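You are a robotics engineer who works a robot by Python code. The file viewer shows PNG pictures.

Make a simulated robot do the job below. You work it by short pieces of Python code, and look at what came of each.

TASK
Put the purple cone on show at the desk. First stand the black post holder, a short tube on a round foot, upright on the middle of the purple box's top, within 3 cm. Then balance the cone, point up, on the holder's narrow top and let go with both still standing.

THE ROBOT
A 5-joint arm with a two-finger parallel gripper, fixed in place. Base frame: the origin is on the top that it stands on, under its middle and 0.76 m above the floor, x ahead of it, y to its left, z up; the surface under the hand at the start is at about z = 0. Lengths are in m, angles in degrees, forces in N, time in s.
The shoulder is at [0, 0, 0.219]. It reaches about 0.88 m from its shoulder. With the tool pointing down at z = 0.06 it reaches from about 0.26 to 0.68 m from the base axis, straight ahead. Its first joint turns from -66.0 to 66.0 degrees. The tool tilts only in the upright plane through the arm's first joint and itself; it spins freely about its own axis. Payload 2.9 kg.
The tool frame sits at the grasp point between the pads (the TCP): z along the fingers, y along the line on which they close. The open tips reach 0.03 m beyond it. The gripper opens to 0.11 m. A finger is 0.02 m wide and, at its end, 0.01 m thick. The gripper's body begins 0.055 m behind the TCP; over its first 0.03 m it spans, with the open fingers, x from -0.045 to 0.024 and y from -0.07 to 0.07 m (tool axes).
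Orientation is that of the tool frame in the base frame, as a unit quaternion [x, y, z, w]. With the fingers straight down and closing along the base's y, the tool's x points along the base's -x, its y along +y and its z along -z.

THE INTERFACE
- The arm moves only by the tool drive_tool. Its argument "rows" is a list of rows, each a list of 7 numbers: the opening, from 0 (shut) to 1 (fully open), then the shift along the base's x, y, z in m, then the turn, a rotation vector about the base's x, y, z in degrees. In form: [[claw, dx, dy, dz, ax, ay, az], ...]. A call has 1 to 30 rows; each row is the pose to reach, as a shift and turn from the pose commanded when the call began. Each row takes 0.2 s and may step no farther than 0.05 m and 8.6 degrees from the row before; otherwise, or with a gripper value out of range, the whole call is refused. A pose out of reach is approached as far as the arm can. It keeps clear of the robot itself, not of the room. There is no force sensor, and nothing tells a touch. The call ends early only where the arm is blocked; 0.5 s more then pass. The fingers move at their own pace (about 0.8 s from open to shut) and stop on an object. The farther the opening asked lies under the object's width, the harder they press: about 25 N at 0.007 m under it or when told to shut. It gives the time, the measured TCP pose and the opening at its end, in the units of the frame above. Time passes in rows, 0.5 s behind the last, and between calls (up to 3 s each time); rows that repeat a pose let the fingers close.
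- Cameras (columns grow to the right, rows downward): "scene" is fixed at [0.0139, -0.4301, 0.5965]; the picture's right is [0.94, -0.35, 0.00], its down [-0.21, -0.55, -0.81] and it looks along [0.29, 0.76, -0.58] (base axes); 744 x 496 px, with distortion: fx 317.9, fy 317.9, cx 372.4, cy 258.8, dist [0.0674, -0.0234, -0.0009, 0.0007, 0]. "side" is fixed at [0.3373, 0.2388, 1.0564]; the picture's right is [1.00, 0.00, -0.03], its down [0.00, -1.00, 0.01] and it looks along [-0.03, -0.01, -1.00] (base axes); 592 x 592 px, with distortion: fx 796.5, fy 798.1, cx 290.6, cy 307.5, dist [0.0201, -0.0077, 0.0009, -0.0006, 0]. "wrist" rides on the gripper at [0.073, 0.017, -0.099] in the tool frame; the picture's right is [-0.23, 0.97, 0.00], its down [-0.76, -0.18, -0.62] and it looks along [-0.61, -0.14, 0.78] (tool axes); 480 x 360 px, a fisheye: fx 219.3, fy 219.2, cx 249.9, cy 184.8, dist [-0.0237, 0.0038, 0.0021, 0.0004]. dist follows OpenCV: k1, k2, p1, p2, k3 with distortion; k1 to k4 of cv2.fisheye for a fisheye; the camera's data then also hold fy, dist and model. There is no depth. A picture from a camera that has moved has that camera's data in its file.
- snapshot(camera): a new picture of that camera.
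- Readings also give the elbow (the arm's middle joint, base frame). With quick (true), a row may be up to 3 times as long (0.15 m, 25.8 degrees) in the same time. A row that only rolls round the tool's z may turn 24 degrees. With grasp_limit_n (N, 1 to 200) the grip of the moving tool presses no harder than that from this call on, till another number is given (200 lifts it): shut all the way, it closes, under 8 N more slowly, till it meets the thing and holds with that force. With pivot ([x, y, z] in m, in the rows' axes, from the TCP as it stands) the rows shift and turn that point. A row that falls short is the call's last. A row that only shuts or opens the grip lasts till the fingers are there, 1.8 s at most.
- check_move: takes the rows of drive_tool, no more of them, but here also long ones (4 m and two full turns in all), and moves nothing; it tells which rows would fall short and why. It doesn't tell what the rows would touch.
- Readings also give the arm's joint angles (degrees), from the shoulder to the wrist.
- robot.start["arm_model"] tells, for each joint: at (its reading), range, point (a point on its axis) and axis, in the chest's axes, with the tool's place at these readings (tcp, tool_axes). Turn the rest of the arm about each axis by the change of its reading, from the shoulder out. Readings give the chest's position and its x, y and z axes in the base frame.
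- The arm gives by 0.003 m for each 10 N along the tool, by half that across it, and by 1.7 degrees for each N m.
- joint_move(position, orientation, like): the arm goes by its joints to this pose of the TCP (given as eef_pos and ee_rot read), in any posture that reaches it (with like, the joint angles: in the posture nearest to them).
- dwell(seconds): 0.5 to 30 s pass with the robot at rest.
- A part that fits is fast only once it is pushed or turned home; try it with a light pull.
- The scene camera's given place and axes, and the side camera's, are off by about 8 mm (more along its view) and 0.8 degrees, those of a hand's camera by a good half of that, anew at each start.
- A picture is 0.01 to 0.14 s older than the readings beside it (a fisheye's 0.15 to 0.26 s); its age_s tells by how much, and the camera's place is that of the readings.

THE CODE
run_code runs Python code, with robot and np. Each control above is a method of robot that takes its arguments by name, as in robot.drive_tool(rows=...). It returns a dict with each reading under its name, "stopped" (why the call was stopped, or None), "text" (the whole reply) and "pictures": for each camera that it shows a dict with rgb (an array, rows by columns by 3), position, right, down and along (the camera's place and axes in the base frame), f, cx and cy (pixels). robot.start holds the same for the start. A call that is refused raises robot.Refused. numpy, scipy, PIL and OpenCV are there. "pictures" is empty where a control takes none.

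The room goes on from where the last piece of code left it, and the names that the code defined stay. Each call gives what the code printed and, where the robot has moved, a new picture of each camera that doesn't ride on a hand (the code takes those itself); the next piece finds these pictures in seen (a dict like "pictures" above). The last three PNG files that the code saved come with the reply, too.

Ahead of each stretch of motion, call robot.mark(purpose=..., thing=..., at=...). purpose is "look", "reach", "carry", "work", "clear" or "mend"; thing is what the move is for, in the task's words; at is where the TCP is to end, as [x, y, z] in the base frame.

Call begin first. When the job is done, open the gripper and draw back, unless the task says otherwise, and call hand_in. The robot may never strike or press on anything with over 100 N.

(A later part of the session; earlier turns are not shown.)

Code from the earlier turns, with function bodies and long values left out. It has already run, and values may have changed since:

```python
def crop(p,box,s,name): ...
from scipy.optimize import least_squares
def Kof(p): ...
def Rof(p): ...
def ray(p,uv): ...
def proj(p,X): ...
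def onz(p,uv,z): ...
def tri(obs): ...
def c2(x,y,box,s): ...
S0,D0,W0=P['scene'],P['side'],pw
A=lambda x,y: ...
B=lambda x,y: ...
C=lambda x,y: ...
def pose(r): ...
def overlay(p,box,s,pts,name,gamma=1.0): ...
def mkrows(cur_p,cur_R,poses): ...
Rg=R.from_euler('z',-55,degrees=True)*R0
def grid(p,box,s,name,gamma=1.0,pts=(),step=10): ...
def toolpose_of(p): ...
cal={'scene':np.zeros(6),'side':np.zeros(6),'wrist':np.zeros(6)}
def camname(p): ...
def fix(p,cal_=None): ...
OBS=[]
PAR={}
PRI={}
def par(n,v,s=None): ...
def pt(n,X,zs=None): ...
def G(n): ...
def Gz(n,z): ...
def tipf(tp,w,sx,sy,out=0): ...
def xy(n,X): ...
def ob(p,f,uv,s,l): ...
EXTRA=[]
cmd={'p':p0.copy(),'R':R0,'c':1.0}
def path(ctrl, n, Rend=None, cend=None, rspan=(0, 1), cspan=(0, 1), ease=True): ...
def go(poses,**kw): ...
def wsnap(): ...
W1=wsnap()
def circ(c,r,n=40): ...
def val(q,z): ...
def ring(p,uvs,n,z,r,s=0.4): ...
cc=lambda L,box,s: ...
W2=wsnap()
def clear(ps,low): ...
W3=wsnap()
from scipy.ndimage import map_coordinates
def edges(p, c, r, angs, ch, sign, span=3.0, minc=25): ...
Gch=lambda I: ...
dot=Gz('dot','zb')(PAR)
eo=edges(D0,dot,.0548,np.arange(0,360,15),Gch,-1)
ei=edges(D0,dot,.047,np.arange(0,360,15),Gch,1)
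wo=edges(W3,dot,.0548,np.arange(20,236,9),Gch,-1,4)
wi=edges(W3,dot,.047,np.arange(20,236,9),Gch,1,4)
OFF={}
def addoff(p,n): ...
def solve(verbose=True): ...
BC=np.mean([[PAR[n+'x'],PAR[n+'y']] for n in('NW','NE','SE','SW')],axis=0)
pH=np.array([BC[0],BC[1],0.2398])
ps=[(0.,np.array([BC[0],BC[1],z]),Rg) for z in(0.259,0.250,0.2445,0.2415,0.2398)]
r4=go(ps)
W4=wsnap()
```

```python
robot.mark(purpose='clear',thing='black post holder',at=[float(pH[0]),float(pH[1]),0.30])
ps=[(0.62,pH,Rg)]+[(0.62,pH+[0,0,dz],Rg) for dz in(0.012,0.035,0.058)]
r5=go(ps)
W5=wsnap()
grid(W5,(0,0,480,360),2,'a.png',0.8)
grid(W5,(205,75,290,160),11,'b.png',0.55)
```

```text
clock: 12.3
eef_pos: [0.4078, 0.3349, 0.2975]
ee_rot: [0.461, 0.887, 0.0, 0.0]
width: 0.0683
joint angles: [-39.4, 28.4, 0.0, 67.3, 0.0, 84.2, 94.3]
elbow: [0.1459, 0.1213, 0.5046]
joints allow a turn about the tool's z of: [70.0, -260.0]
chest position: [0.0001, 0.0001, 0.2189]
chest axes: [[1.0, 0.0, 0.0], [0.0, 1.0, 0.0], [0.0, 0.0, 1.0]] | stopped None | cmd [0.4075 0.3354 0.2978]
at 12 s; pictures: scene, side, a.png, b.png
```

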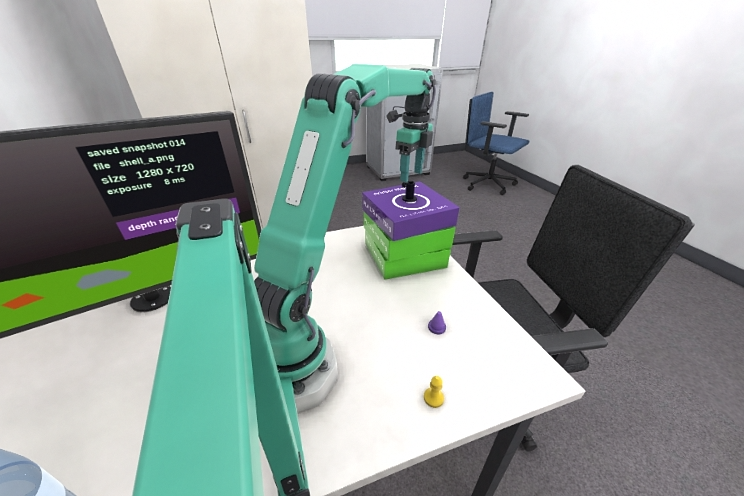

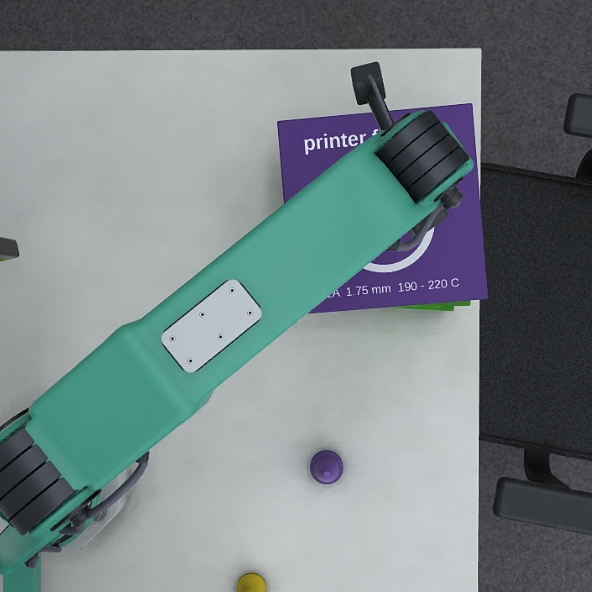

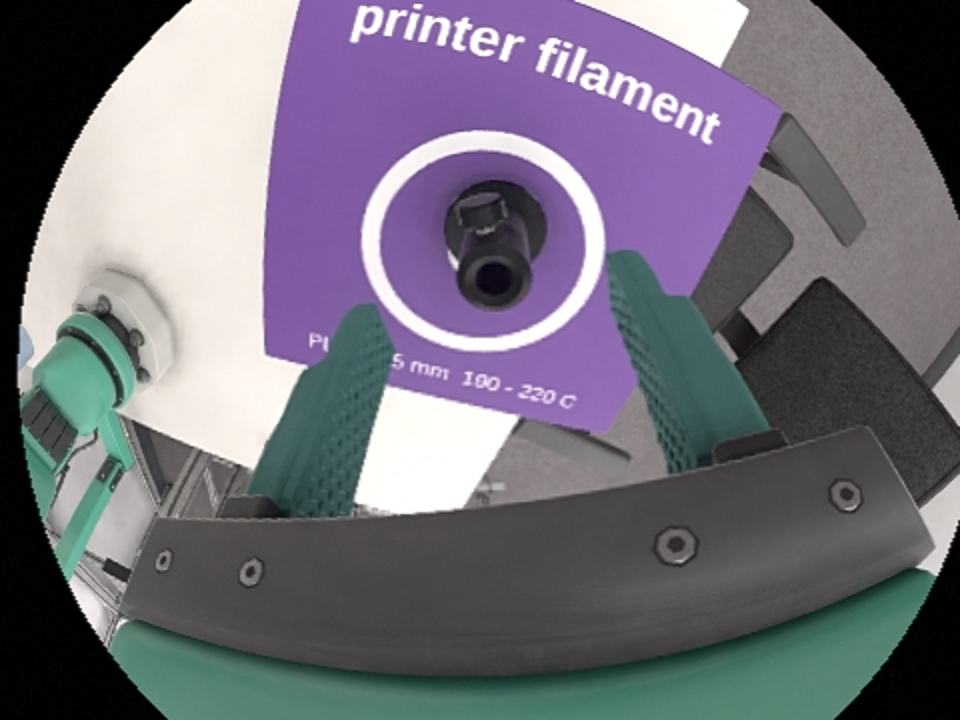

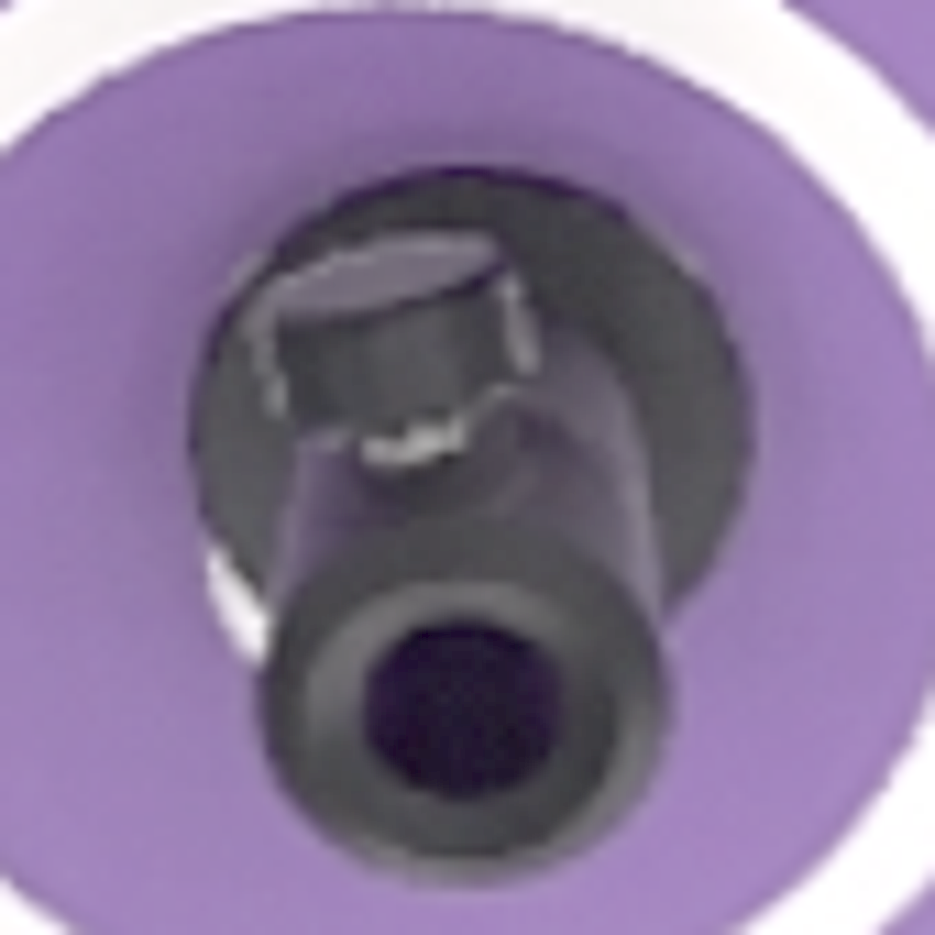

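```python
gC=np.array([PAR['Cx'],PAR['Cy'],0.095])
ps=path([[0.405,0.32,0.345],[0.36,0.06,0.36],[gC[0],gC[1],0.26],gC],14)
clear(ps,.03); print(robot.check_move(rows=mkrows(cmd['p'],cmd['R'],ps))['text'])
robot.mark(purpose='reach',thing='purple cone',at=[float(gC[0]),float(gC[1]),0.032])
r6=go(ps)
W6=wsnap()
grid(W6,(0,0,480,360),2,'a.png',0.8)
grid(W6,(205,75,290,160),11,'b.png',0.9,proj(fix(W6),np.r_[circ(Gz('C','zt')(PAR),PAR['CR']),[Gz('C','Ch')(PAR)]]))
```

```text
[0.4061 0.3268 0.3084] dist -0.096 low-over-top 0.078 | body dist -0.056 over 0.163
[0.4025 0.3061 0.3185] dist -0.076 low-over-top 0.089 | body dist -0.061 over 0.174
[0.3972 0.276  0.3257] dist -0.047 low-over-top 0.096 | body dist -0.069 over 0.181
[0.3907 0.2391 0.3291] dist -0.010 low-over-top 0.099 | body dist -0.066 over 0.184
[0.3832 0.1974 0.3274] dist 0.031 low-over-top 0.097 | body dist -0.025 over 0.182
[0.3752 0.1533 0.3191] dist 0.074 low-over-top 0.089 | body dist 0.018 over 0.174
[0.3672 0.11   0.3022] dist 0.116 low-over-top 0.072 | body dist 0.060 over 0.157
[0.36   0.0722 0.2751] dist 0.153 low-over-top 0.045 | body dist 0.097 over 0.130
[0.3546 0.0446 0.2394] dist 0.180 low-over-top 0.009 | body dist 0.124 over 0.094
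[0.3513 0.0285 0.2003] dist 0.196 low-over-top -0.030 | body dist 0.140 over 0.055
[0.3496 0.0207 0.1635] dist 0.204 low-over-top -0.066 | body dist 0.148 over 0.019
[0.3489 0.0176 0.1323] dist 0.207 low-over-top -0.098 | body dist 0.151 over -0.013
[0.3487 0.0167 0.1089] dist 0.208 low-over-top -0.121 | body dist 0.152 over -0.036
[0.3487 0.0166 0.095 ] dist 0.208 low-over-top -0.135 | body dist 0.152 over -0.050
every row is in reach
clock: 15.6
eef_pos: [0.3497, 0.0169, 0.0946]
ee_rot: [0.461, 0.887, 0.0, 0.0]
width: 0.0683
joint angles: [-2.7, 14.5, 0.0, 126.5, 0.0, 39.1, 57.6]
elbow: [0.1115, 0.0038, 0.5429]
joints allow a turn about the tool's z of: [110.0, -230.0]
chest position: [0.0001, 0.0001, 0.2189]
chest axes: [[1.0, 0.0, 0.0], [0.0, 1.0, 0.0], [0.0, 0.0, 1.0]] | stopped None | cmd [0.3487 0.0166 0.095 ]
at 16 s; pictures: scene, side, a.png, b.png
```

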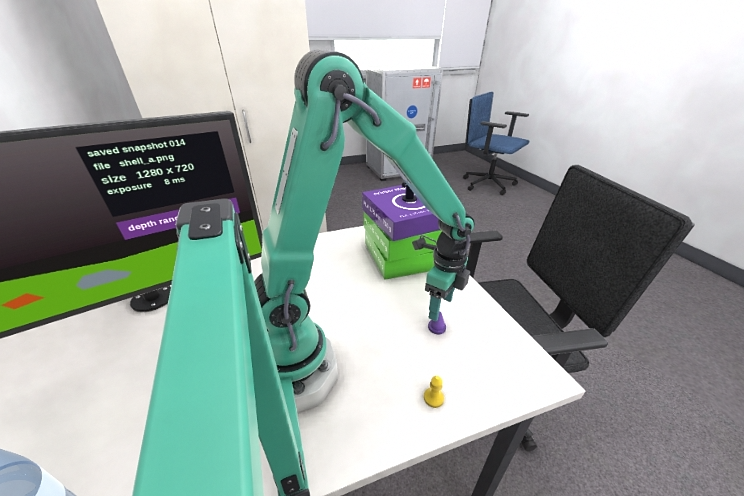

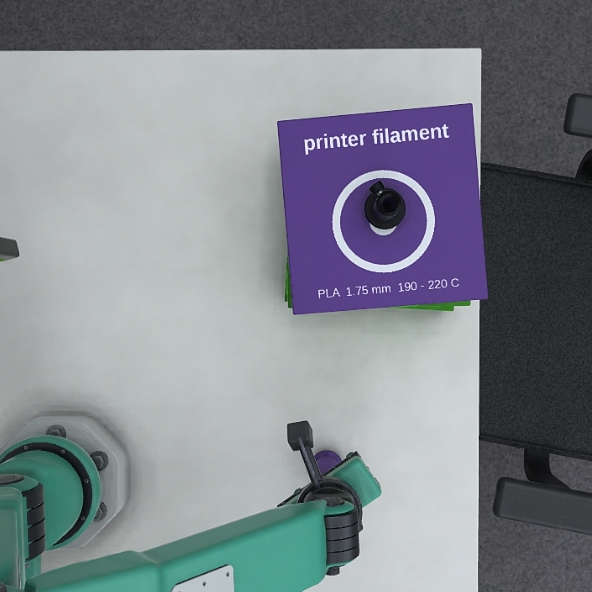

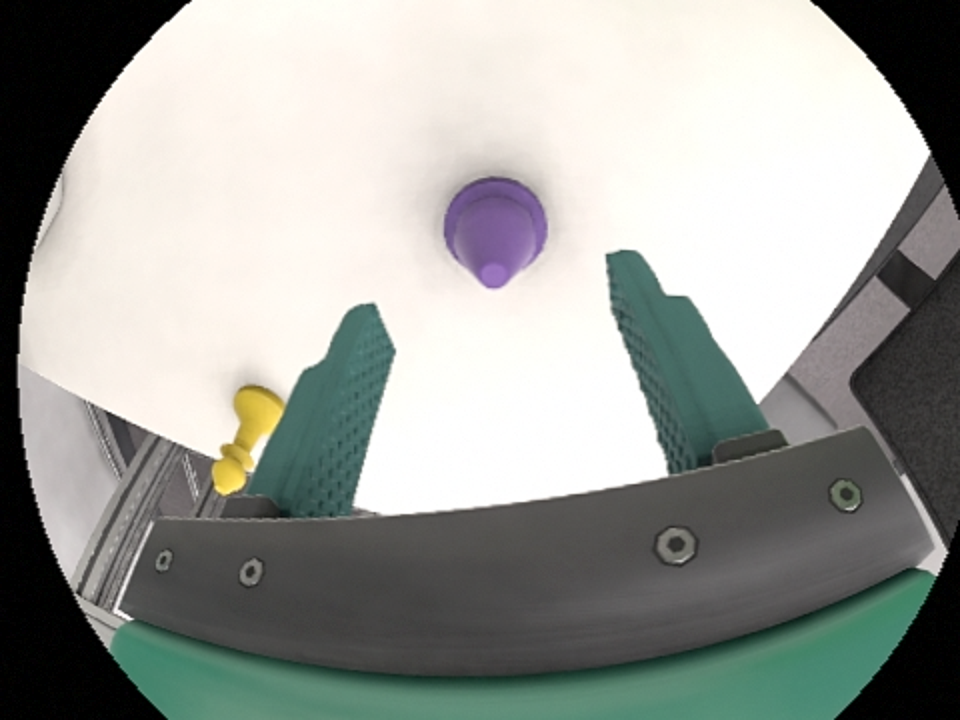

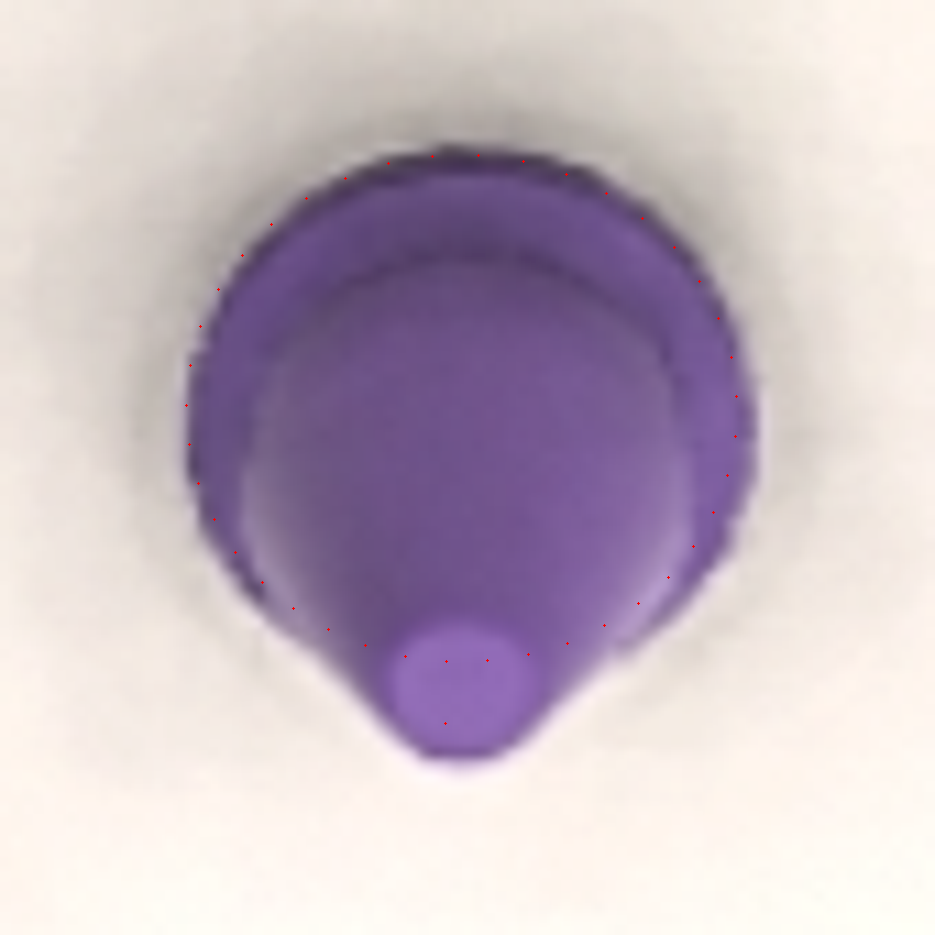

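```python
D6=seen['side']; S6=seen['scene']
addoff(W5,'w5');addoff(W6,'w6');addoff(W4,'w4');addoff(W2,'w2')
dot=Gz('dot','zb')(PAR)
for Wk,angs in((W5,np.arange(0,360,15)),(W4,np.r_[np.arange(30,215,10)])):
    a=edges(Wk,dot,PAR['Ro'],angs,Gch,-1,3); b=edges(Wk,dot,PAR['Ri'],angs,Gch,1,3)
    ring(Wk,a,'dot','zb','Ro',.5);ring(Wk,b,'dot','zb','Ri',.5)
ob(W5,Gz('SW','zb'),C(266,354),.7,'5SW');ob(W5,Gz('NE','zb'),C(785,110),.7,'5NE');ob(W5,Gz('SE','zb'),C(609,433),.7,'5SE')
ob(W4,Gz('SW','zb'),C(224,422),.7,'4SW');ob(W4,Gz('NE','zb'),C(861,134),.7,'4NE')
EXTRA.append(lambda fx,q:np.array([(q['zb']-q['zt']-0.2)/0.0007]))
# cone in W6
b6=(205,75)
ring(W6,cc([(460,145),(350,170),(570,163),(660,220),(270,232)],b6,11),'C','zt','CR')
ring(W6,cc([(187,430),(205,525),(262,605),(759,430),(735,545),(680,615)],b6,11),'C',lambda q:q['zt']+q['Cd'],'CR')
ob(W6,Gz('C','Ch'),c2(461,688,b6,11),.4,'6Ct')
# holder on the box
xy('K',BC); par('Hc',.003,.002); par('Hi',.0063); par('Hf',.0095); par('Hk',0.0,0.003)
dz=lambda q:q['zb']-q['zt']
ring(W5,cc([(470,163),(360,190),(580,183),(660,235),(275,255)],b6,11),'K','zb','HR')
ring(W5,cc([(188,440),(210,540),(757,430),(735,540),(690,600)],b6,11),'K',lambda q:q['zb']+q['Hd'],'HR')
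ring(W5,cc([(255,705),(280,790),(350,860),(465,890),(580,860),(650,785),(675,700)],b6,11),'K',lambda q:q['Hh']+dz(q),'Hr')
ring(W5,cc([(460,578),(305,720),(617,720),(465,860),(355,615),(570,615),(355,822),(572,822)],b6,11),'K',lambda q:q['Hh']+dz(q)+q['Hc'],'Hf',.6)
b4=(190,100)
xy('J',(.244,.1265))
ring(W2,cc([(400,77),(300,103),(500,100),(570,155),(215,170)],b4,7),'J','zt','HR')
ring(W2,cc([(390,493),(290,520),(490,518),(197,630),(225,565),(550,570)],b4,7),'J','Hh','Hr',.6)
ring(W2,cc([(390,556),(240,665),(545,665),(390,772),(285,588),(495,586),(285,742),(497,742)],b4,7),'J',lambda q:q['Hh']+q['Hc'],'Hf',.6)
EXTRA.append(lambda fx,q:np.array([(q['Jx']-q['Hx'])/.001,(q['Jy']-q['Hy'])/.001]))
solve()
grid(D6,(355,175,415,240),14,'a.png',0.6,proj(fix(D6),np.r_[circ(Gz('K','zb')(PAR),PAR['HR']),circ([PAR['Kx'],PAR['Ky'],PAR['Hh']+dz(PAR)],PAR['Hr'])]))
grid(W5,(205,75,290,160),11,'b.png',0.55,proj(fix(W5),np.r_[circ(Gz('K','zb')(PAR),PAR['HR']),circ([PAR['Kx'],PAR['Ky'],PAR['Hh']+dz(PAR)],PAR['Hr']),circ([PAR['Kx'],PAR['Ky'],PAR['Hh']+PAR['Hc']+dz(PAR)],PAR['Hf'])]))
grid(W2,(190,100,310,230),7,'c.png',0.55,proj(fix(W2),np.r_[circ(Gz('J','zt')(PAR),PAR['HR']),circ(Gz('J','Hh')(PAR),PAR['Hr']),circ([PAR['Jx'],PAR['Jy'],PAR['Hh']+PAR['Hc']],PAR['Hf'])]))
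```

```text
scene [-0.0045  0.0037 -0.0166] [ 0.2075 -0.0856 -0.4926] sd [0.0028 0.0026 0.0021]
side [ 0.0021 -0.0005 -0.0038] [-0.0593 -0.133   0.0371] sd [0.0024 0.0024 0.0016]
wrist [ 0.0042 -0.0015  0.0183] [-0.1123 -0.2431  0.0348] sd [0.0003 0.0005 0.0009]
fw=0.0094(0.2), fo=0.0007(0.3), fz=0.0292(0.7), zt=-0.0009(0.8), zb=0.1990(0.9), NWx=0.2951(0.8), NWy=0.4305(0.8), NEx=0.5023(0.6), NEy=0.4476(0.6), SEx=0.5198(0.6), SEy=0.2399(0.8), SWx=0.3115(0.5), SWy=0.2232(0.7), dotx=0.4081(0.3), doty=0.3225(0.5), tcx=0.5481(1.7), tcy=-0.2301(1.5), gSEx=0.5048(1.5), gSEy=0.2254(1.6), gSWx=0.2980(0.8), gSWy=0.2381(0.9), Cx=0.3492(0.4), Cy=0.0169(0.5), Ch=0.0495(1.1), Cb=0.0038(1.4), Hx=0.2449(0.4), Hy=0.1267(0.5), Hh=0.0497(0.9), Hb=0.0022(1.5), Hr=0.0125(0.1), HR=0.0213(0.2), CR=0.0214(0.2), Cd=0.0078(0.6), Hd=0.0060(1.3), w0ox=0.0001(0.4), w0oy=0.0001(0.4), w0oz=0.0001(0.4), w1ox=0.0004(0.3), w1oy=0.0002(0.3), w1oz=0.0003(0.4), w3ox=-0.0008(0.3), w3oy=-0.0003(0.3), w3oz=0.0014(0.5), Ro=0.0549(0.1), Ri=0.0464(0.1), bias=0.0000(0.1), w5ox=-0.0001(0.3), w5oy=-0.0001(0.3), w5oz=-0.0014(0.4), w6ox=-0.0002(0.3), w6oy=-0.0004(0.4), w6oz=0.0001(0.4), w4ox=0.0003(0.3), w4oy=0.0002(0.3), w4oz=-0.0002(0.3), w2ox=-0.0001(0.4), w2oy=0.0002(0.4), w2oz=-0.0002(0.4), Kx=0.4096(0.4), Ky=0.3358(0.5), Hc=0.0020(0.3), Hi=0.0375(0.0), Hf=0.0096(0.1), Hk=0.0000(3.0), Jx=0.2459(0.5), Jy=0.1255(0.6)
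Lf+:[0.1 0.1] Lf-:[0.1 0.1] Rf+:[ 0.1 -0.5] Rf-:[0.6 0.1] sidef:[-0.7  0.3] scf1:[0.3 0.1] scf2:[-0.4  0.2] scf3:[-0.2  0.3] NWs:[-0.2  0.1] NWd:[0.1 0. ] NEs:[0.4 0.1] NEd:[-0.2 -0.3] SEs:[ 0.5 -0.6] SEd:[ 0.2 -0.6] SWs:[-0.4 -0.4] SWd:[-0.1 -0.5] dots:[0.1 0.2] dotd:[-0.4  0.1] SEw:[0.2 0.1] tcs:[ 0.6 -1.1] tcw:[-0.2 -0.3] gSEs:[-0.4  0.2] gSEw:[-0.1  0.3] gSWs:[ 0.  -0.2] gSWw:[0.4 1.1] Cts:[-0.1  1. ] Ctd:[ 0.2 -0.1] Ctw:[ 0.2 -0.1] Cbs:[ 0.1 -0.3] Cbd:[ 0. -0.] Cbw:[0.1 0.1] Hts:[-0.2  0.2] Htd:[-0.9  0.6] Hbs:[ 0.2 -0.3] Hbd:[ 0.  -0.1] 1Lf+:[-0.   0.2] 1Lf-:[ 0.4 -0.4] 1Rf+:[-0.8 -0. ] 1gSW:[-0.4  0. ] 3NE:[ 0.3 -0. ] 3SW:[0.2 0.6] 5SW:[-0.5  0.3] 5NE:[-1.1 -0.1] 5SE:[-2.   0.7] 4SW:[ 0.1 -0.2] 4NE:[0.1 0.4] 6Ct:[0.2 0.2]
cost 71.44769919098304 rings [0.68, 0.82, 0.87, 0.39, 0.66, 0.38, 0.29, 0.3, 0.35, 0.29, 0.3, 0.33, 0.33, 0.04, 0.59, 0.51, 0.87, 1.13, 0.57, 0.49, 1.16, 0.73, 0.85, 1.08]
at 16 s; pictures: a.png, b.png, c.png
```

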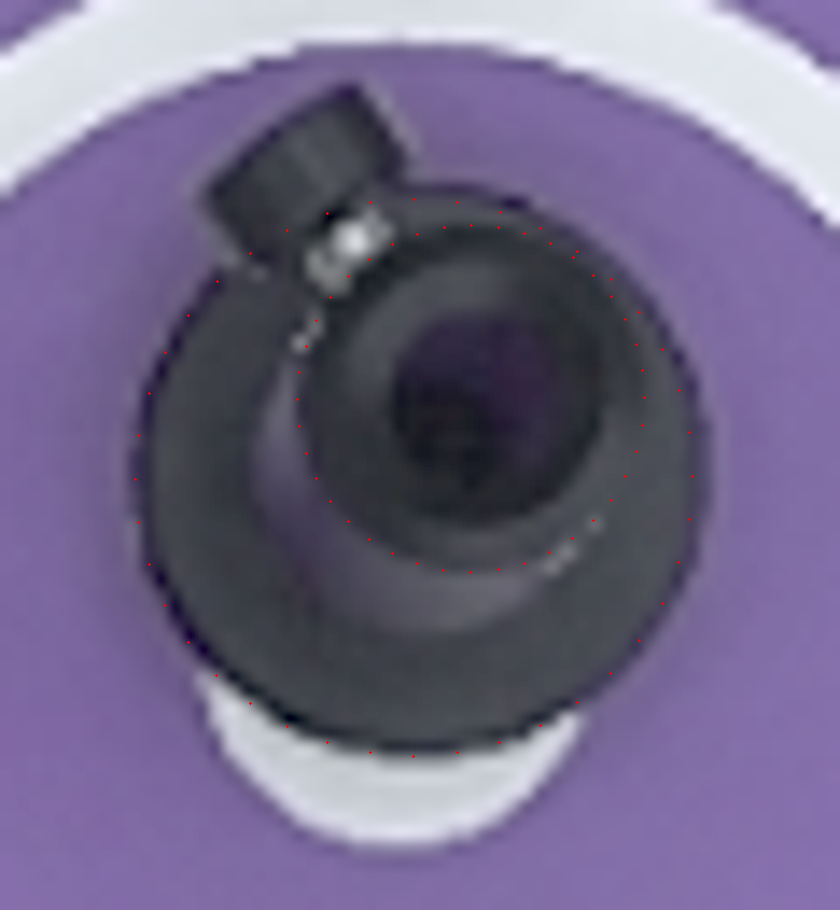

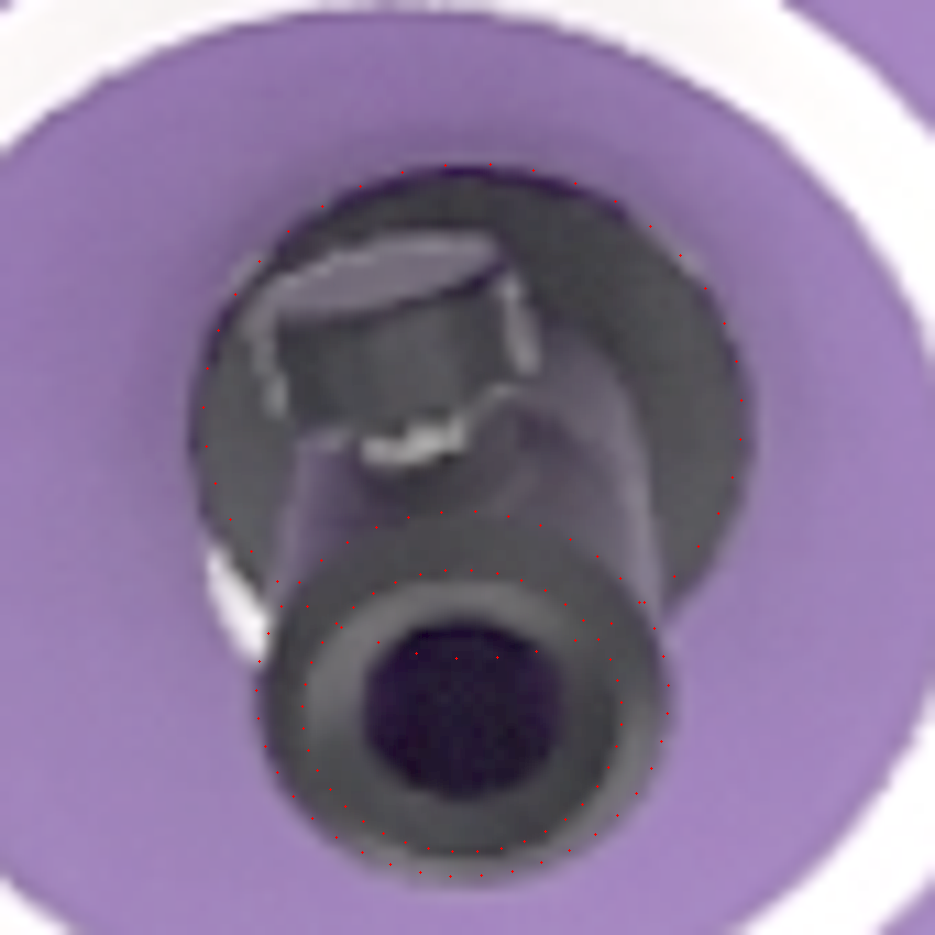

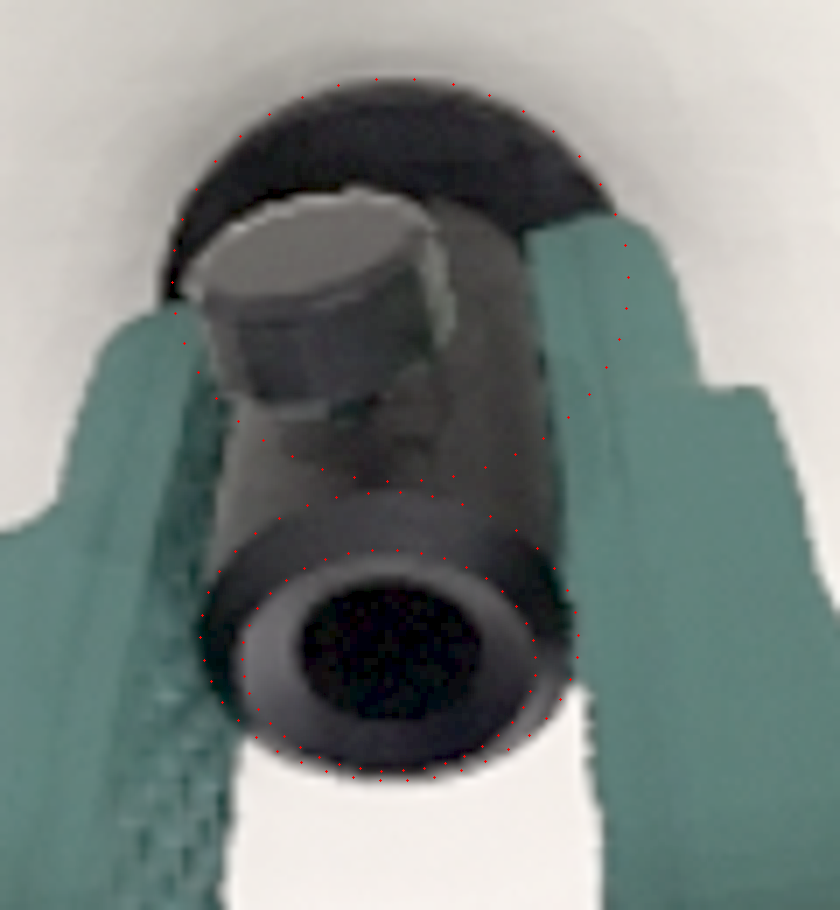

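```python
W6b=wsnap(); print(W6b['position']-W6['position'])
def mask_c(p):
    I=p['rgb'].astype(float); m=(I[...,2]-I[...,1]>25); m[:60]=0;m[200:]=0;m[:,:180]=0;m[:,320:]=0
    y,x=np.nonzero(m); return x.mean(),y.mean(),len(x)
print(mask_c(W6),mask_c(W6b))
gC=np.array([0.3490,0.0169,0.0318])
robot.mark(purpose='reach',thing='purple cone',at=[float(v) for v in gC])
ps=[(c,np.array([gC[0],gC[1],z]),Rg) for c,z in((.62,.083),(.6,.064),(.57,.047),(.54,.037),(.52,gC[2]))]+[(0.,gC,Rg)]
r7=go(ps,grasp_limit_n=12)
W7=wsnap()
grid(W7,(0,0,480,360),2,'a.png',0.8)
grid(W7,(180,100,320,240),7,'b.png',0.8)
```

```text
[0. 0. 0.]
(np.float64(247.39578342117872), np.float64(114.7240057498802), 2087) (np.float64(247.41007194244605), np.float64(114.70791366906475), 2085)
clock: 18.2
eef_pos: [0.3499, 0.0177, 0.031]
ee_rot: [0.461, 0.888, 0.0, -0.001]
width: 0.0426
joint angles: [-2.8, 23.9, 0.0, 127.8, 0.0, 28.5, 57.7]
elbow: [0.1632, 0.0068, 0.5168]
joints allow a turn about the tool's z of: [110.0, -230.0]
chest position: [0.0001, 0.0001, 0.2189]
chest axes: [[1.0, 0.0, 0.0], [0.0, 1.0, 0.0], [0.0, 0.0, 1.0]] | stopped None | cmd [0.349  0.0169 0.0318]
at 18 s; pictures: scene, side, a.png, b.png
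```

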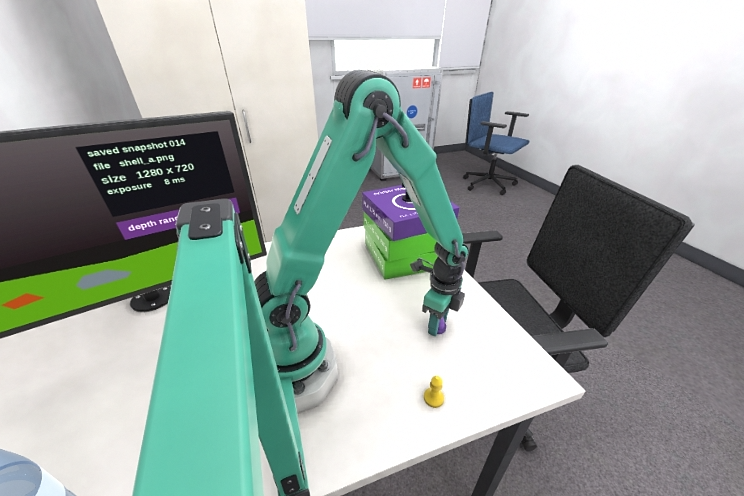

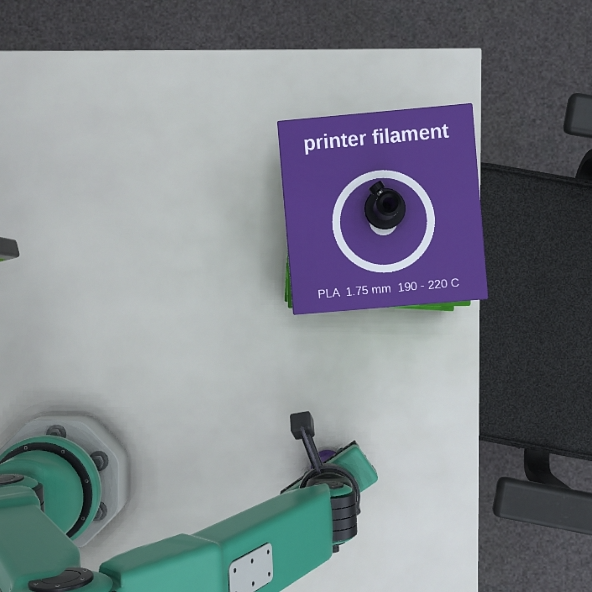

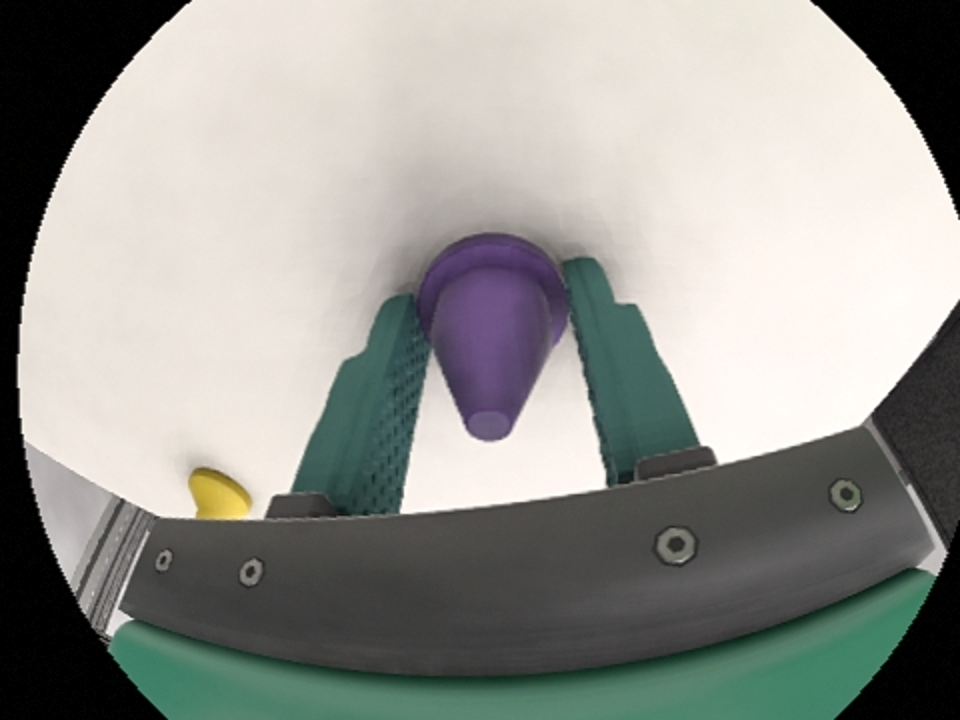

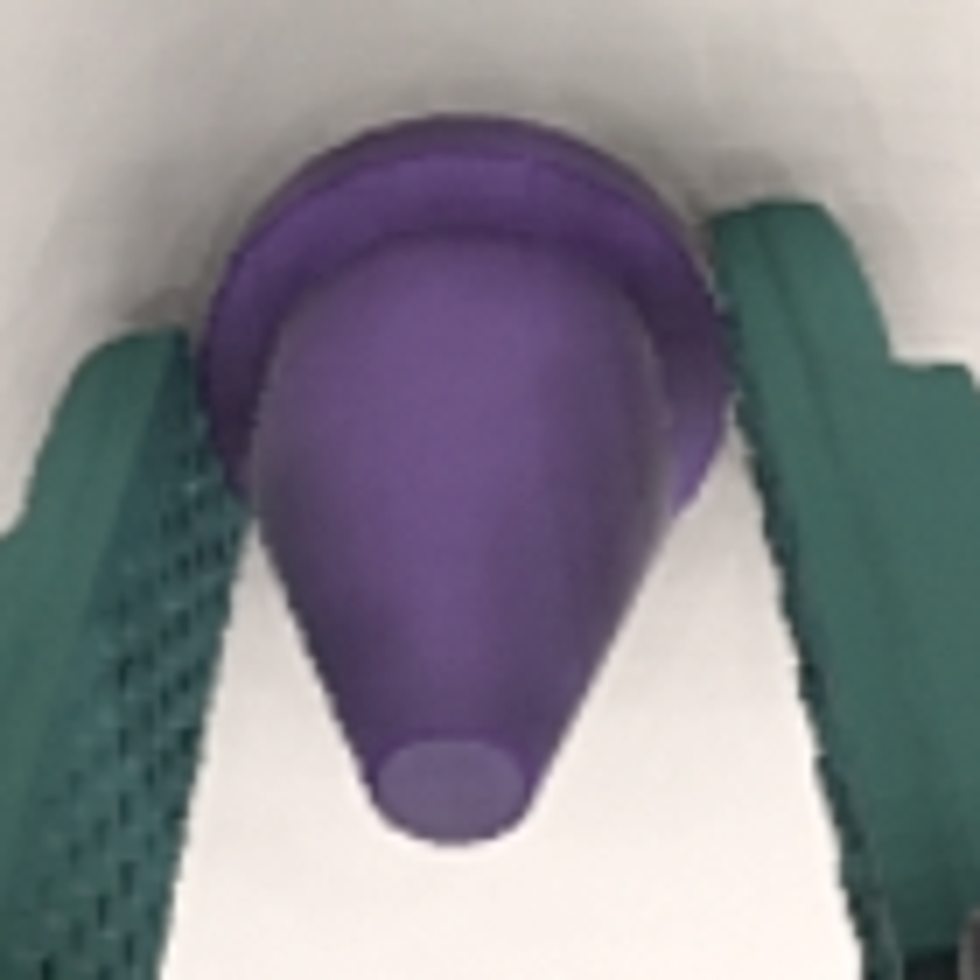

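```python
b7=(180,100); addoff(W7,'w7'); xy('E',(.349,.017))
ring(W7,cc([(470,113),(370,133),(570,133),(650,185),(290,182)],b7,7),'E','zt','CR')
ring(W7,cc([(470,153),(370,173),(570,173),(650,225),(290,222),(200,370),(222,470),(735,370),(715,460),(690,505)],b7,7),'E',lambda q:q['zt']+q['Cd'],'CR',.6)
ob(W7,Gz('E','Ch'),c2(452,791,b7,7),.4,'7Ct')
for n in('w3oz','w5oz'): PRI[n]=(0,.003)
solve(False)
tp7=toolpose_of(W7); offC=tp7[1].inv().apply(Gz('E','zt')(PAR)-tp7[0]-[PAR['w7o'+k] for k in 'xyz']); print('cone in tool',offC, tp7[0])
tp2=toolpose_of(W2); offH=tp2[1].inv().apply(Gz('J','zt')(PAR)-tp2[0]-[PAR['w2o'+k] for k in 'xyz']); print('holder in tool',offH,tp2[0])
tp4=toolpose_of(W4); print('holder via hand',tp4[0]+tp4[1].apply(offH), 'K',PAR['Kx'],PAR['Ky'],'top',PAR['Hh']+PAR['Hc']+dz(PAR))
Ktop=np.array([PAR['Kx'],PAR['Ky'],PAR['Hh']+PAR['Hc']+dz(PAR)])
pC=Ktop-Rg.apply(offC); print('TCP goal',pC)
tgt=pC+[0,0,0.022]
ps=path([[gC[0],gC[1],0.25],[0.35,0.03,0.40],[pC[0]-.008,pC[1]-.04,0.39],tgt],19)
clear(ps,.032)
```

```text
code13:29: RuntimeWarning: invalid value encountered in sqrt
  sd=np.sqrt(np.diag(np.linalg.pinv(o.jac.T@o.jac)))
scene [-0.0039  0.0036 -0.0155] [ 0.1984 -0.1023 -0.5074] sd [0.0027 0.0025 0.002 ]
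side [ 0.0022 -0.0012 -0.0032] [-0.1085 -0.1324  0.0436] sd [0.0024 0.0025 0.0016]
wrist [ 0.0042 -0.0018  0.0187] [-0.157  -0.2274  0.0347] sd [0.0003 0.0005 0.0008]
fw=0.0094(0.2), fo=0.0006(0.3), fz=0.0293(0.7), zt=-0.0009(0.8), zb=0.1989(0.9), NWx=0.2953(0.8), NWy=0.4303(0.8), NEx=0.5024(0.6), NEy=0.4474(0.6), SEx=0.5198(0.6), SEy=0.2398(0.8), SWx=0.3116(0.5), SWy=0.2230(0.7), dotx=0.4082(0.3), doty=0.3223(0.5), tcx=0.5483(1.7), tcy=-0.2297(1.5), gSEx=0.5049(1.5), gSEy=0.2253(1.6), gSWx=0.2981(0.8), gSWy=0.2378(0.9), Cx=0.3493(0.4), Cy=0.0170(0.5), Ch=0.0515(0.9), Cb=0.0042(1.4), Hx=0.2451(0.4), Hy=0.1265(0.5), Hh=0.0495(0.9), Hb=0.0024(1.5), Hr=0.0125(0.1), HR=0.0213(0.2), CR=0.0214(0.1), Cd=0.0086(0.4), Hd=0.0060(1.3), w0ox=0.0001(0.4), w0oy=0.0002(0.4), w0oz=0.0001(0.4), w1ox=0.0006(0.4), w1oy=0.0002(0.3), w1oz=0.0004(0.4), w3ox=-0.0008(0.3), w3oy=-0.0003(0.3), w3oz=0.0019(0.5), Ro=0.0548(0.1), Ri=0.0464(0.1), bias=0.0000(0.1), w5ox=-0.0001(0.3), w5oy=-0.0001(0.3), w5oz=-0.0016(0.5), w6ox=-0.0002(0.3), w6oy=-0.0004(0.4), w6oz=0.0006(0.5), w4ox=0.0003(0.3), w4oy=0.0001(0.3), w4oz=-0.0000(0.4), w2ox=-0.0001(0.4), w2oy=0.0001(0.4), w2oz=-0.0001(0.4), Kx=0.4097(0.4), Ky=0.3357(0.5), Hc=0.0019(0.3), Hi=0.0421(nan), Hf=0.0095(0.1), Hk=0.0000(3.0), Jx=0.2459(0.5), Jy=0.1255(0.6), w7ox=-0.0000(0.4), w7oy=0.0000(0.4), w7oz=-0.0013(0.7), Ex=0.3506(0.5), Ey=0.0165(0.7)
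cost 77.8664292218361 rings [0.67, 0.79, 0.88, 0.59, 0.86, 0.39, 0.29, 0.28, 0.33, 0.26, 0.34, 0.33, 0.34, 0.4, 0.83, 0.54, 0.88, 1.11, 0.55, 0.48, 1.19, 0.73, 0.83, 0.91, 0.53, 1.04]
cone in tool [0.     0.0003 0.0321] [0.3505 0.0163 0.0326]
holder in tool [-0.0009  0.0001  0.0436] [0.2454 0.126  0.0428]
holder via hand [0.4098 0.3353 0.1982] K 0.40969610875144113 0.33568329191642543 top 0.25114185449628007
TCP goal [0.4095 0.3355 0.2832]
[0.349  0.0169 0.0429] dist 0.208 low-over-top -0.189 | body dist 0.152 over -0.102
[0.349  0.017  0.0605] dist 0.207 low-over-top -0.172 | body dist 0.151 over -0.085
[0.3491 0.0174 0.0837] dist 0.207 low-over-top -0.148 | body dist 0.151 over -0.061
[0.3492 0.0184 0.1119] dist 0.206 low-over-top -0.120 | body dist 0.150 over -0.033
[0.3496 0.0207 0.1442] dist 0.204 low-over-top -0.088 | body dist 0.148 over -0.001
[0.3504 0.0252 0.1797] dist 0.199 low-over-top -0.052 | body dist 0.143 over 0.035
[0.3518 0.0334 0.2173] dist 0.191 low-over-top -0.015 | body dist 0.135 over 0.072
[0.3543 0.047  0.2552] dist 0.178 low-over-top 0.023 | body dist 0.122 over 0.110
[0.3581 0.0679 0.2907] dist 0.158 low-over-top 0.059 | body dist 0.102 over 0.146
[0.3635 0.0966 0.3206] dist 0.129 low-over-top 0.089 | body dist 0.073 over 0.176
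[0.3701 0.1315 0.3419] dist 0.095 low-over-top 0.110 | body dist 0.039 over 0.197
[0.3773 0.1692 0.3543] dist 0.058 low-over-top 0.122 | body dist 0.002 over 0.209
[0.3844 0.2066 0.3587] dist 0.021 low-over-top 0.127 | body dist -0.034 over 0.214
[0.3912 0.2417 0.3569] dist -0.013 low-over-top 0.125 | body dist -0.069 over 0.212
[0.3972 0.2728 0.3501] dist -0.043 low-over-top 0.118 | body dist -0.069 over 0.205
[0.4022 0.2985 0.3397] dist -0.069 low-over-top 0.108 | body dist -0.062 over 0.195
[0.4059 0.3177 0.3272] dist -0.087 low-over-top 0.095 | body dist -0.057 over 0.182
[0.4083 0.3297 0.3147] dist -0.099 low-over-top 0.083 | body dist -0.053 over 0.170
[0.4095 0.3355 0.3052] dist -0.100 low-over-top 0.073 | body dist -0.048 over 0.160
at 18 s; pictures: none, as the robot has not moved
```

```python
print(robot.check_move(rows=mkrows(cmd['p'],cmd['R'],ps))['text'])
robot.mark(purpose='carry',thing='purple cone',at=[float(v) for v in pC])
r8=go(ps)
W8a=wsnap()
```

```text
every row is in reach
clock: 22.6
eef_pos: [0.4093, 0.3354, 0.3047]
ee_rot: [0.461, 0.888, -0.001, 0.0]
width: 0.0426
joint angles: [-39.3, 28.8, 0.0, 65.6, 0.0, 85.7, 94.2]
elbow: [0.1477, 0.1183, 0.5023]
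joints allow a turn about the tool's z of: [70.0, -260.0]
chest position: [0.0001, 0.0001, 0.2189]
chest axes: [[1.0, 0.0, 0.0], [0.0, 1.0, 0.0], [0.0, 0.0, 1.0]] | stopped None | cmd [0.4095 0.3355 0.3052]
at 23 s; pictures: scene, side
```

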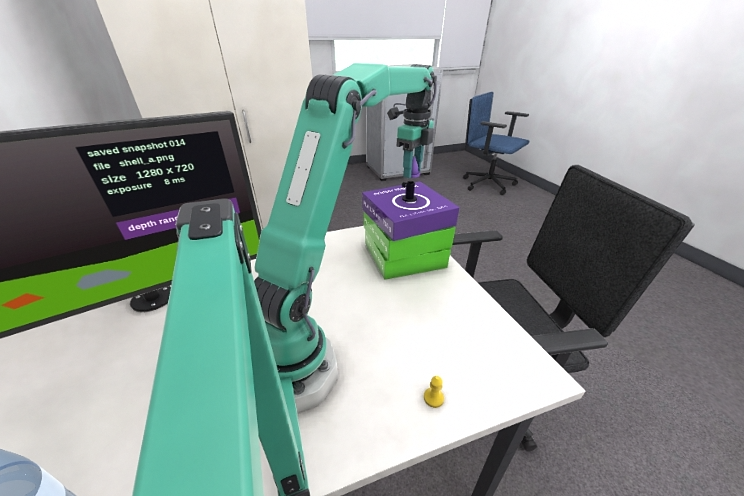

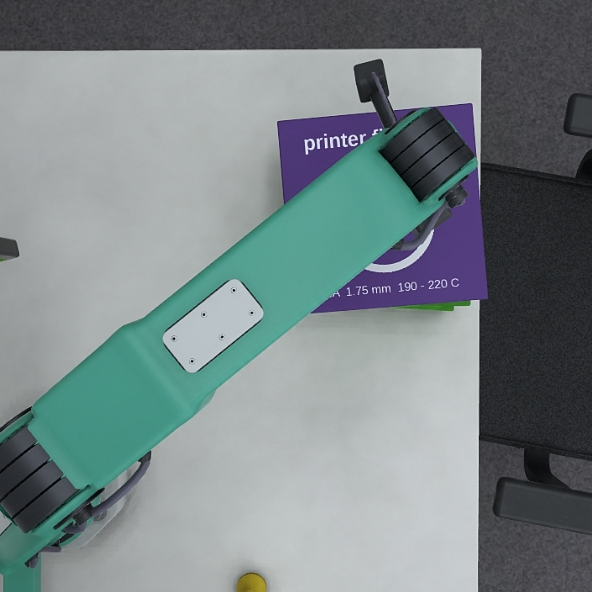

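```python
W8=wsnap(); f=fix(W8); tp8=toolpose_of(W8); print(tp8[0],toolpose_of(W8a)[0])
cb=tp8[0]+tp8[1].apply(offC)
pts=np.r_[circ(cb,PAR['CR']),[cb+[0,0,PAR['Ch']-PAR['zt']]],circ(Gz('K','zb')(PAR),PAR['HR']),circ(Gz('dot','zb')(PAR),PAR['Ro'])]
grid(W8,(0,0,480,360),2,'a.png',0.8)
grid(W8,(170,55,330,235),6,'b.png',0.7,proj(f,pts))
S8=robot.snapshot(camera='scene')['pictures']['scene']
grid(S8,(380,145,440,215),14,'c.png',0.8)
```

```text
[0.4116 0.3353 0.3035] [0.4116 0.3353 0.3035]
at 23 s; pictures: a.png, b.png, c.png
```

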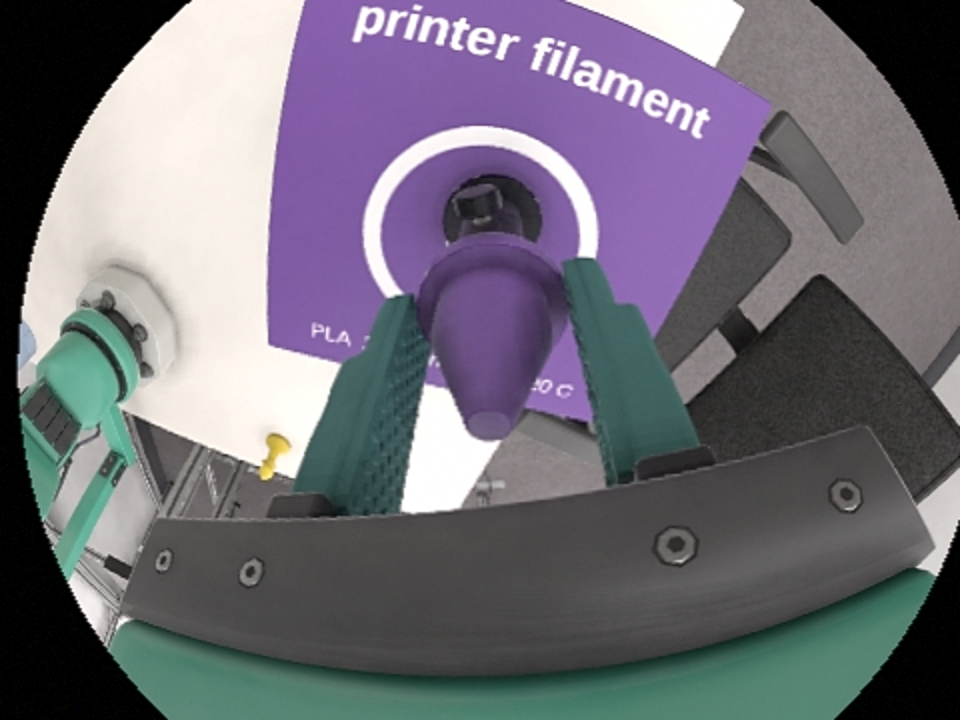

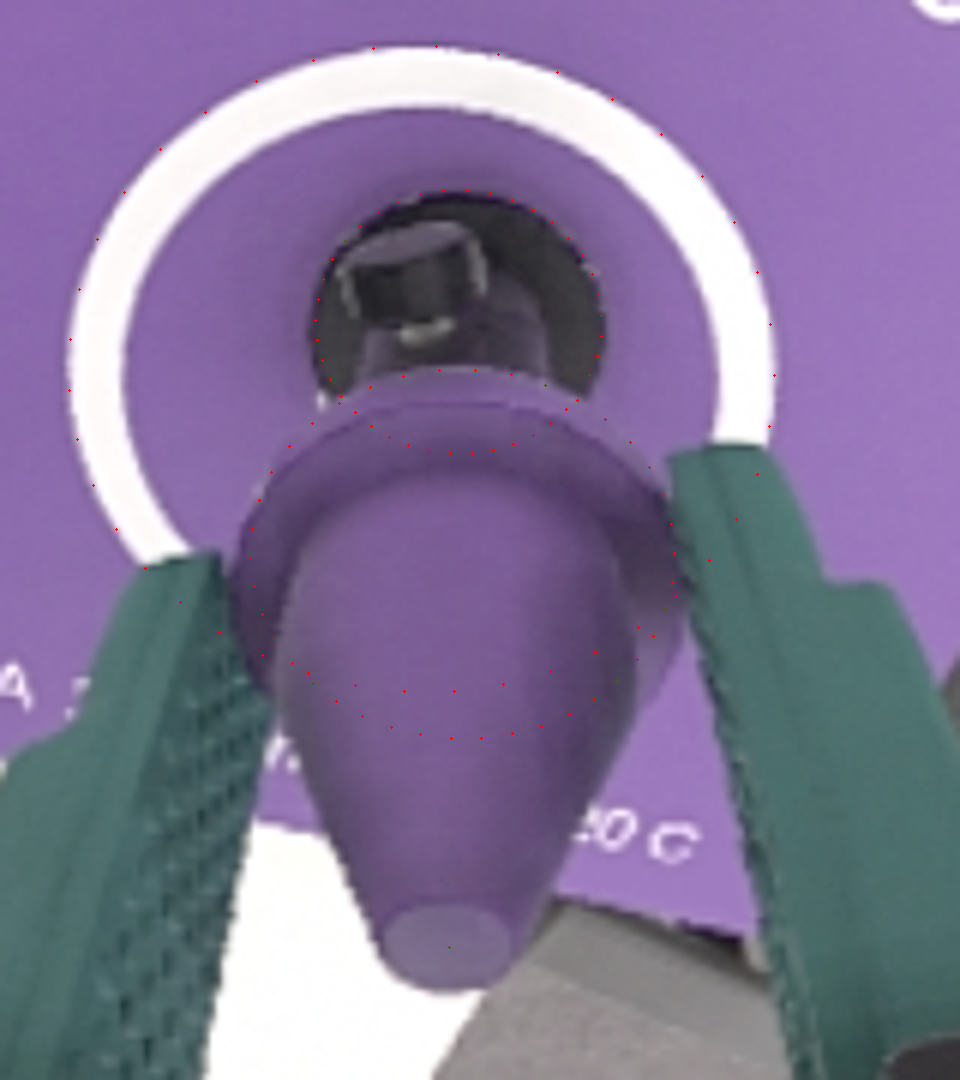

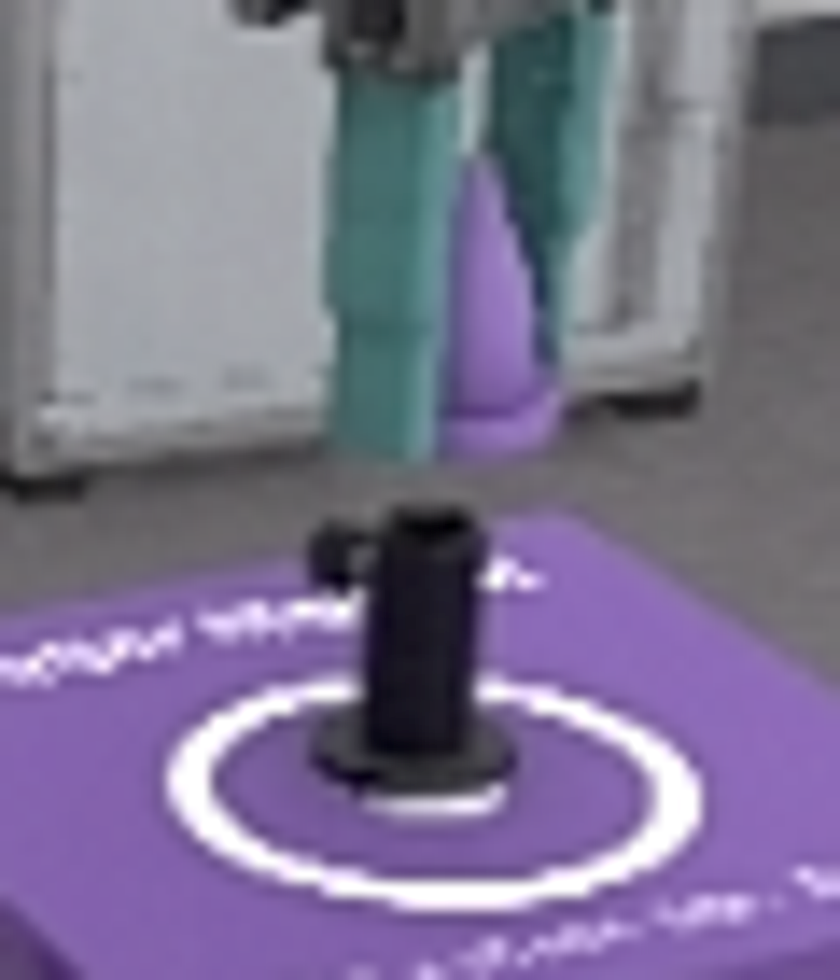

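```python
dot=Gz('dot','zb')(PAR); angs=np.arange(40,225,8)
a=edges(W8,dot,PAR['Ro'],angs,Gch,-1,3); b=edges(W8,dot,PAR['Ri'],angs,Gch,1,3)
Kf=Gz('K','zb')(PAR)
ft=edges(W8,Kf,PAR['HR'],np.arange(70,135,8),lambda I:I[...,2],1,2.5,15)
ft2=edges(W8,Kf+[0,0,PAR['Hd']],PAR['HR'],[15,25,35,45,190,200,210],lambda I:I[...,2],1,2.5,15)
def rs(o,useRing=True):
    f=fix(W8); f['position']=f['position']+o; r=[]
    L=[(ft,Kf,PAR['HR']),(ft2,Kf+[0,0,PAR['Hd']],PAR['HR'])]+([(a,dot,PAR['Ro']),(b,dot,PAR['Ri'])] if useRing else [])
    for e,c,rr in L: r.append((np.linalg.norm(onz(f,e,c[2])-c,axis=1)-rr)*1000)
    return np.concatenate(r)
o=least_squares(rs,np.zeros(3),x_scale=.001); print(o.x,np.round(o.fun,2))
cb=tp8[0]+o.x+tp8[1].apply(offC); print('cone base',cb,'holder top',Ktop,'shift',Ktop-cb)
o2=least_squares(lambda v:rs(np.r_[v,o.x[2]],False),np.zeros(2),x_scale=.001); print('foot only',o2.x)
print('holder placed with reading',r4['eef_pos'],'cmd',pH,'in-hand diff',Rg.apply(offH-offC))
print('tilt',(tp8[1]*Rg.inv()).as_rotvec(degrees=True),(tp7[1]*Rg.inv()).as_rotvec(degrees=True))
```

```text
[-0.0002  0.0005  0.0003] [ 0.05  0.18  0.39  0.23  0.06  0.16  0.16  0.06 -0.22 -0.2   0.22 -0.15
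  0.69  0.5   0.78  0.37  0.09  0.14  0.1   0.06  0.01 -0.04 -0.1   0.1
 -0.24  0.12 -0.06 -0.07 -0.17 -0.11 -0.05 -0.08 -0.03 -0.18 -0.04  0.3
  0.05 -0.22 -0.17 -0.01 -0.1  -0.05 -0.09 -0.05  0.08 -0.15 -0.03 -0.01
  0.09 -0.26 -0.17  0.   -0.1  -0.21 -0.06 -0.19  0.05  0.09  0.04 -0.11
  0.13 -0.02  0.03 -0.02]
cone base [0.4115 0.336  0.2718] holder top [0.4097 0.3357 0.2511] shift [-0.0018 -0.0003 -0.0206]
foot only [-0.      0.0003]
holder placed with reading [0.4084, 0.3366, 0.2421] cmd [0.4075 0.3354 0.2398] in-hand diff [ 0.0003 -0.0009 -0.0115]
tilt [-0.0785  0.1243  0.0138] [-0.0548  0.1638 -0.0829]
at 23 s; pictures: none, as the robot has not moved
```

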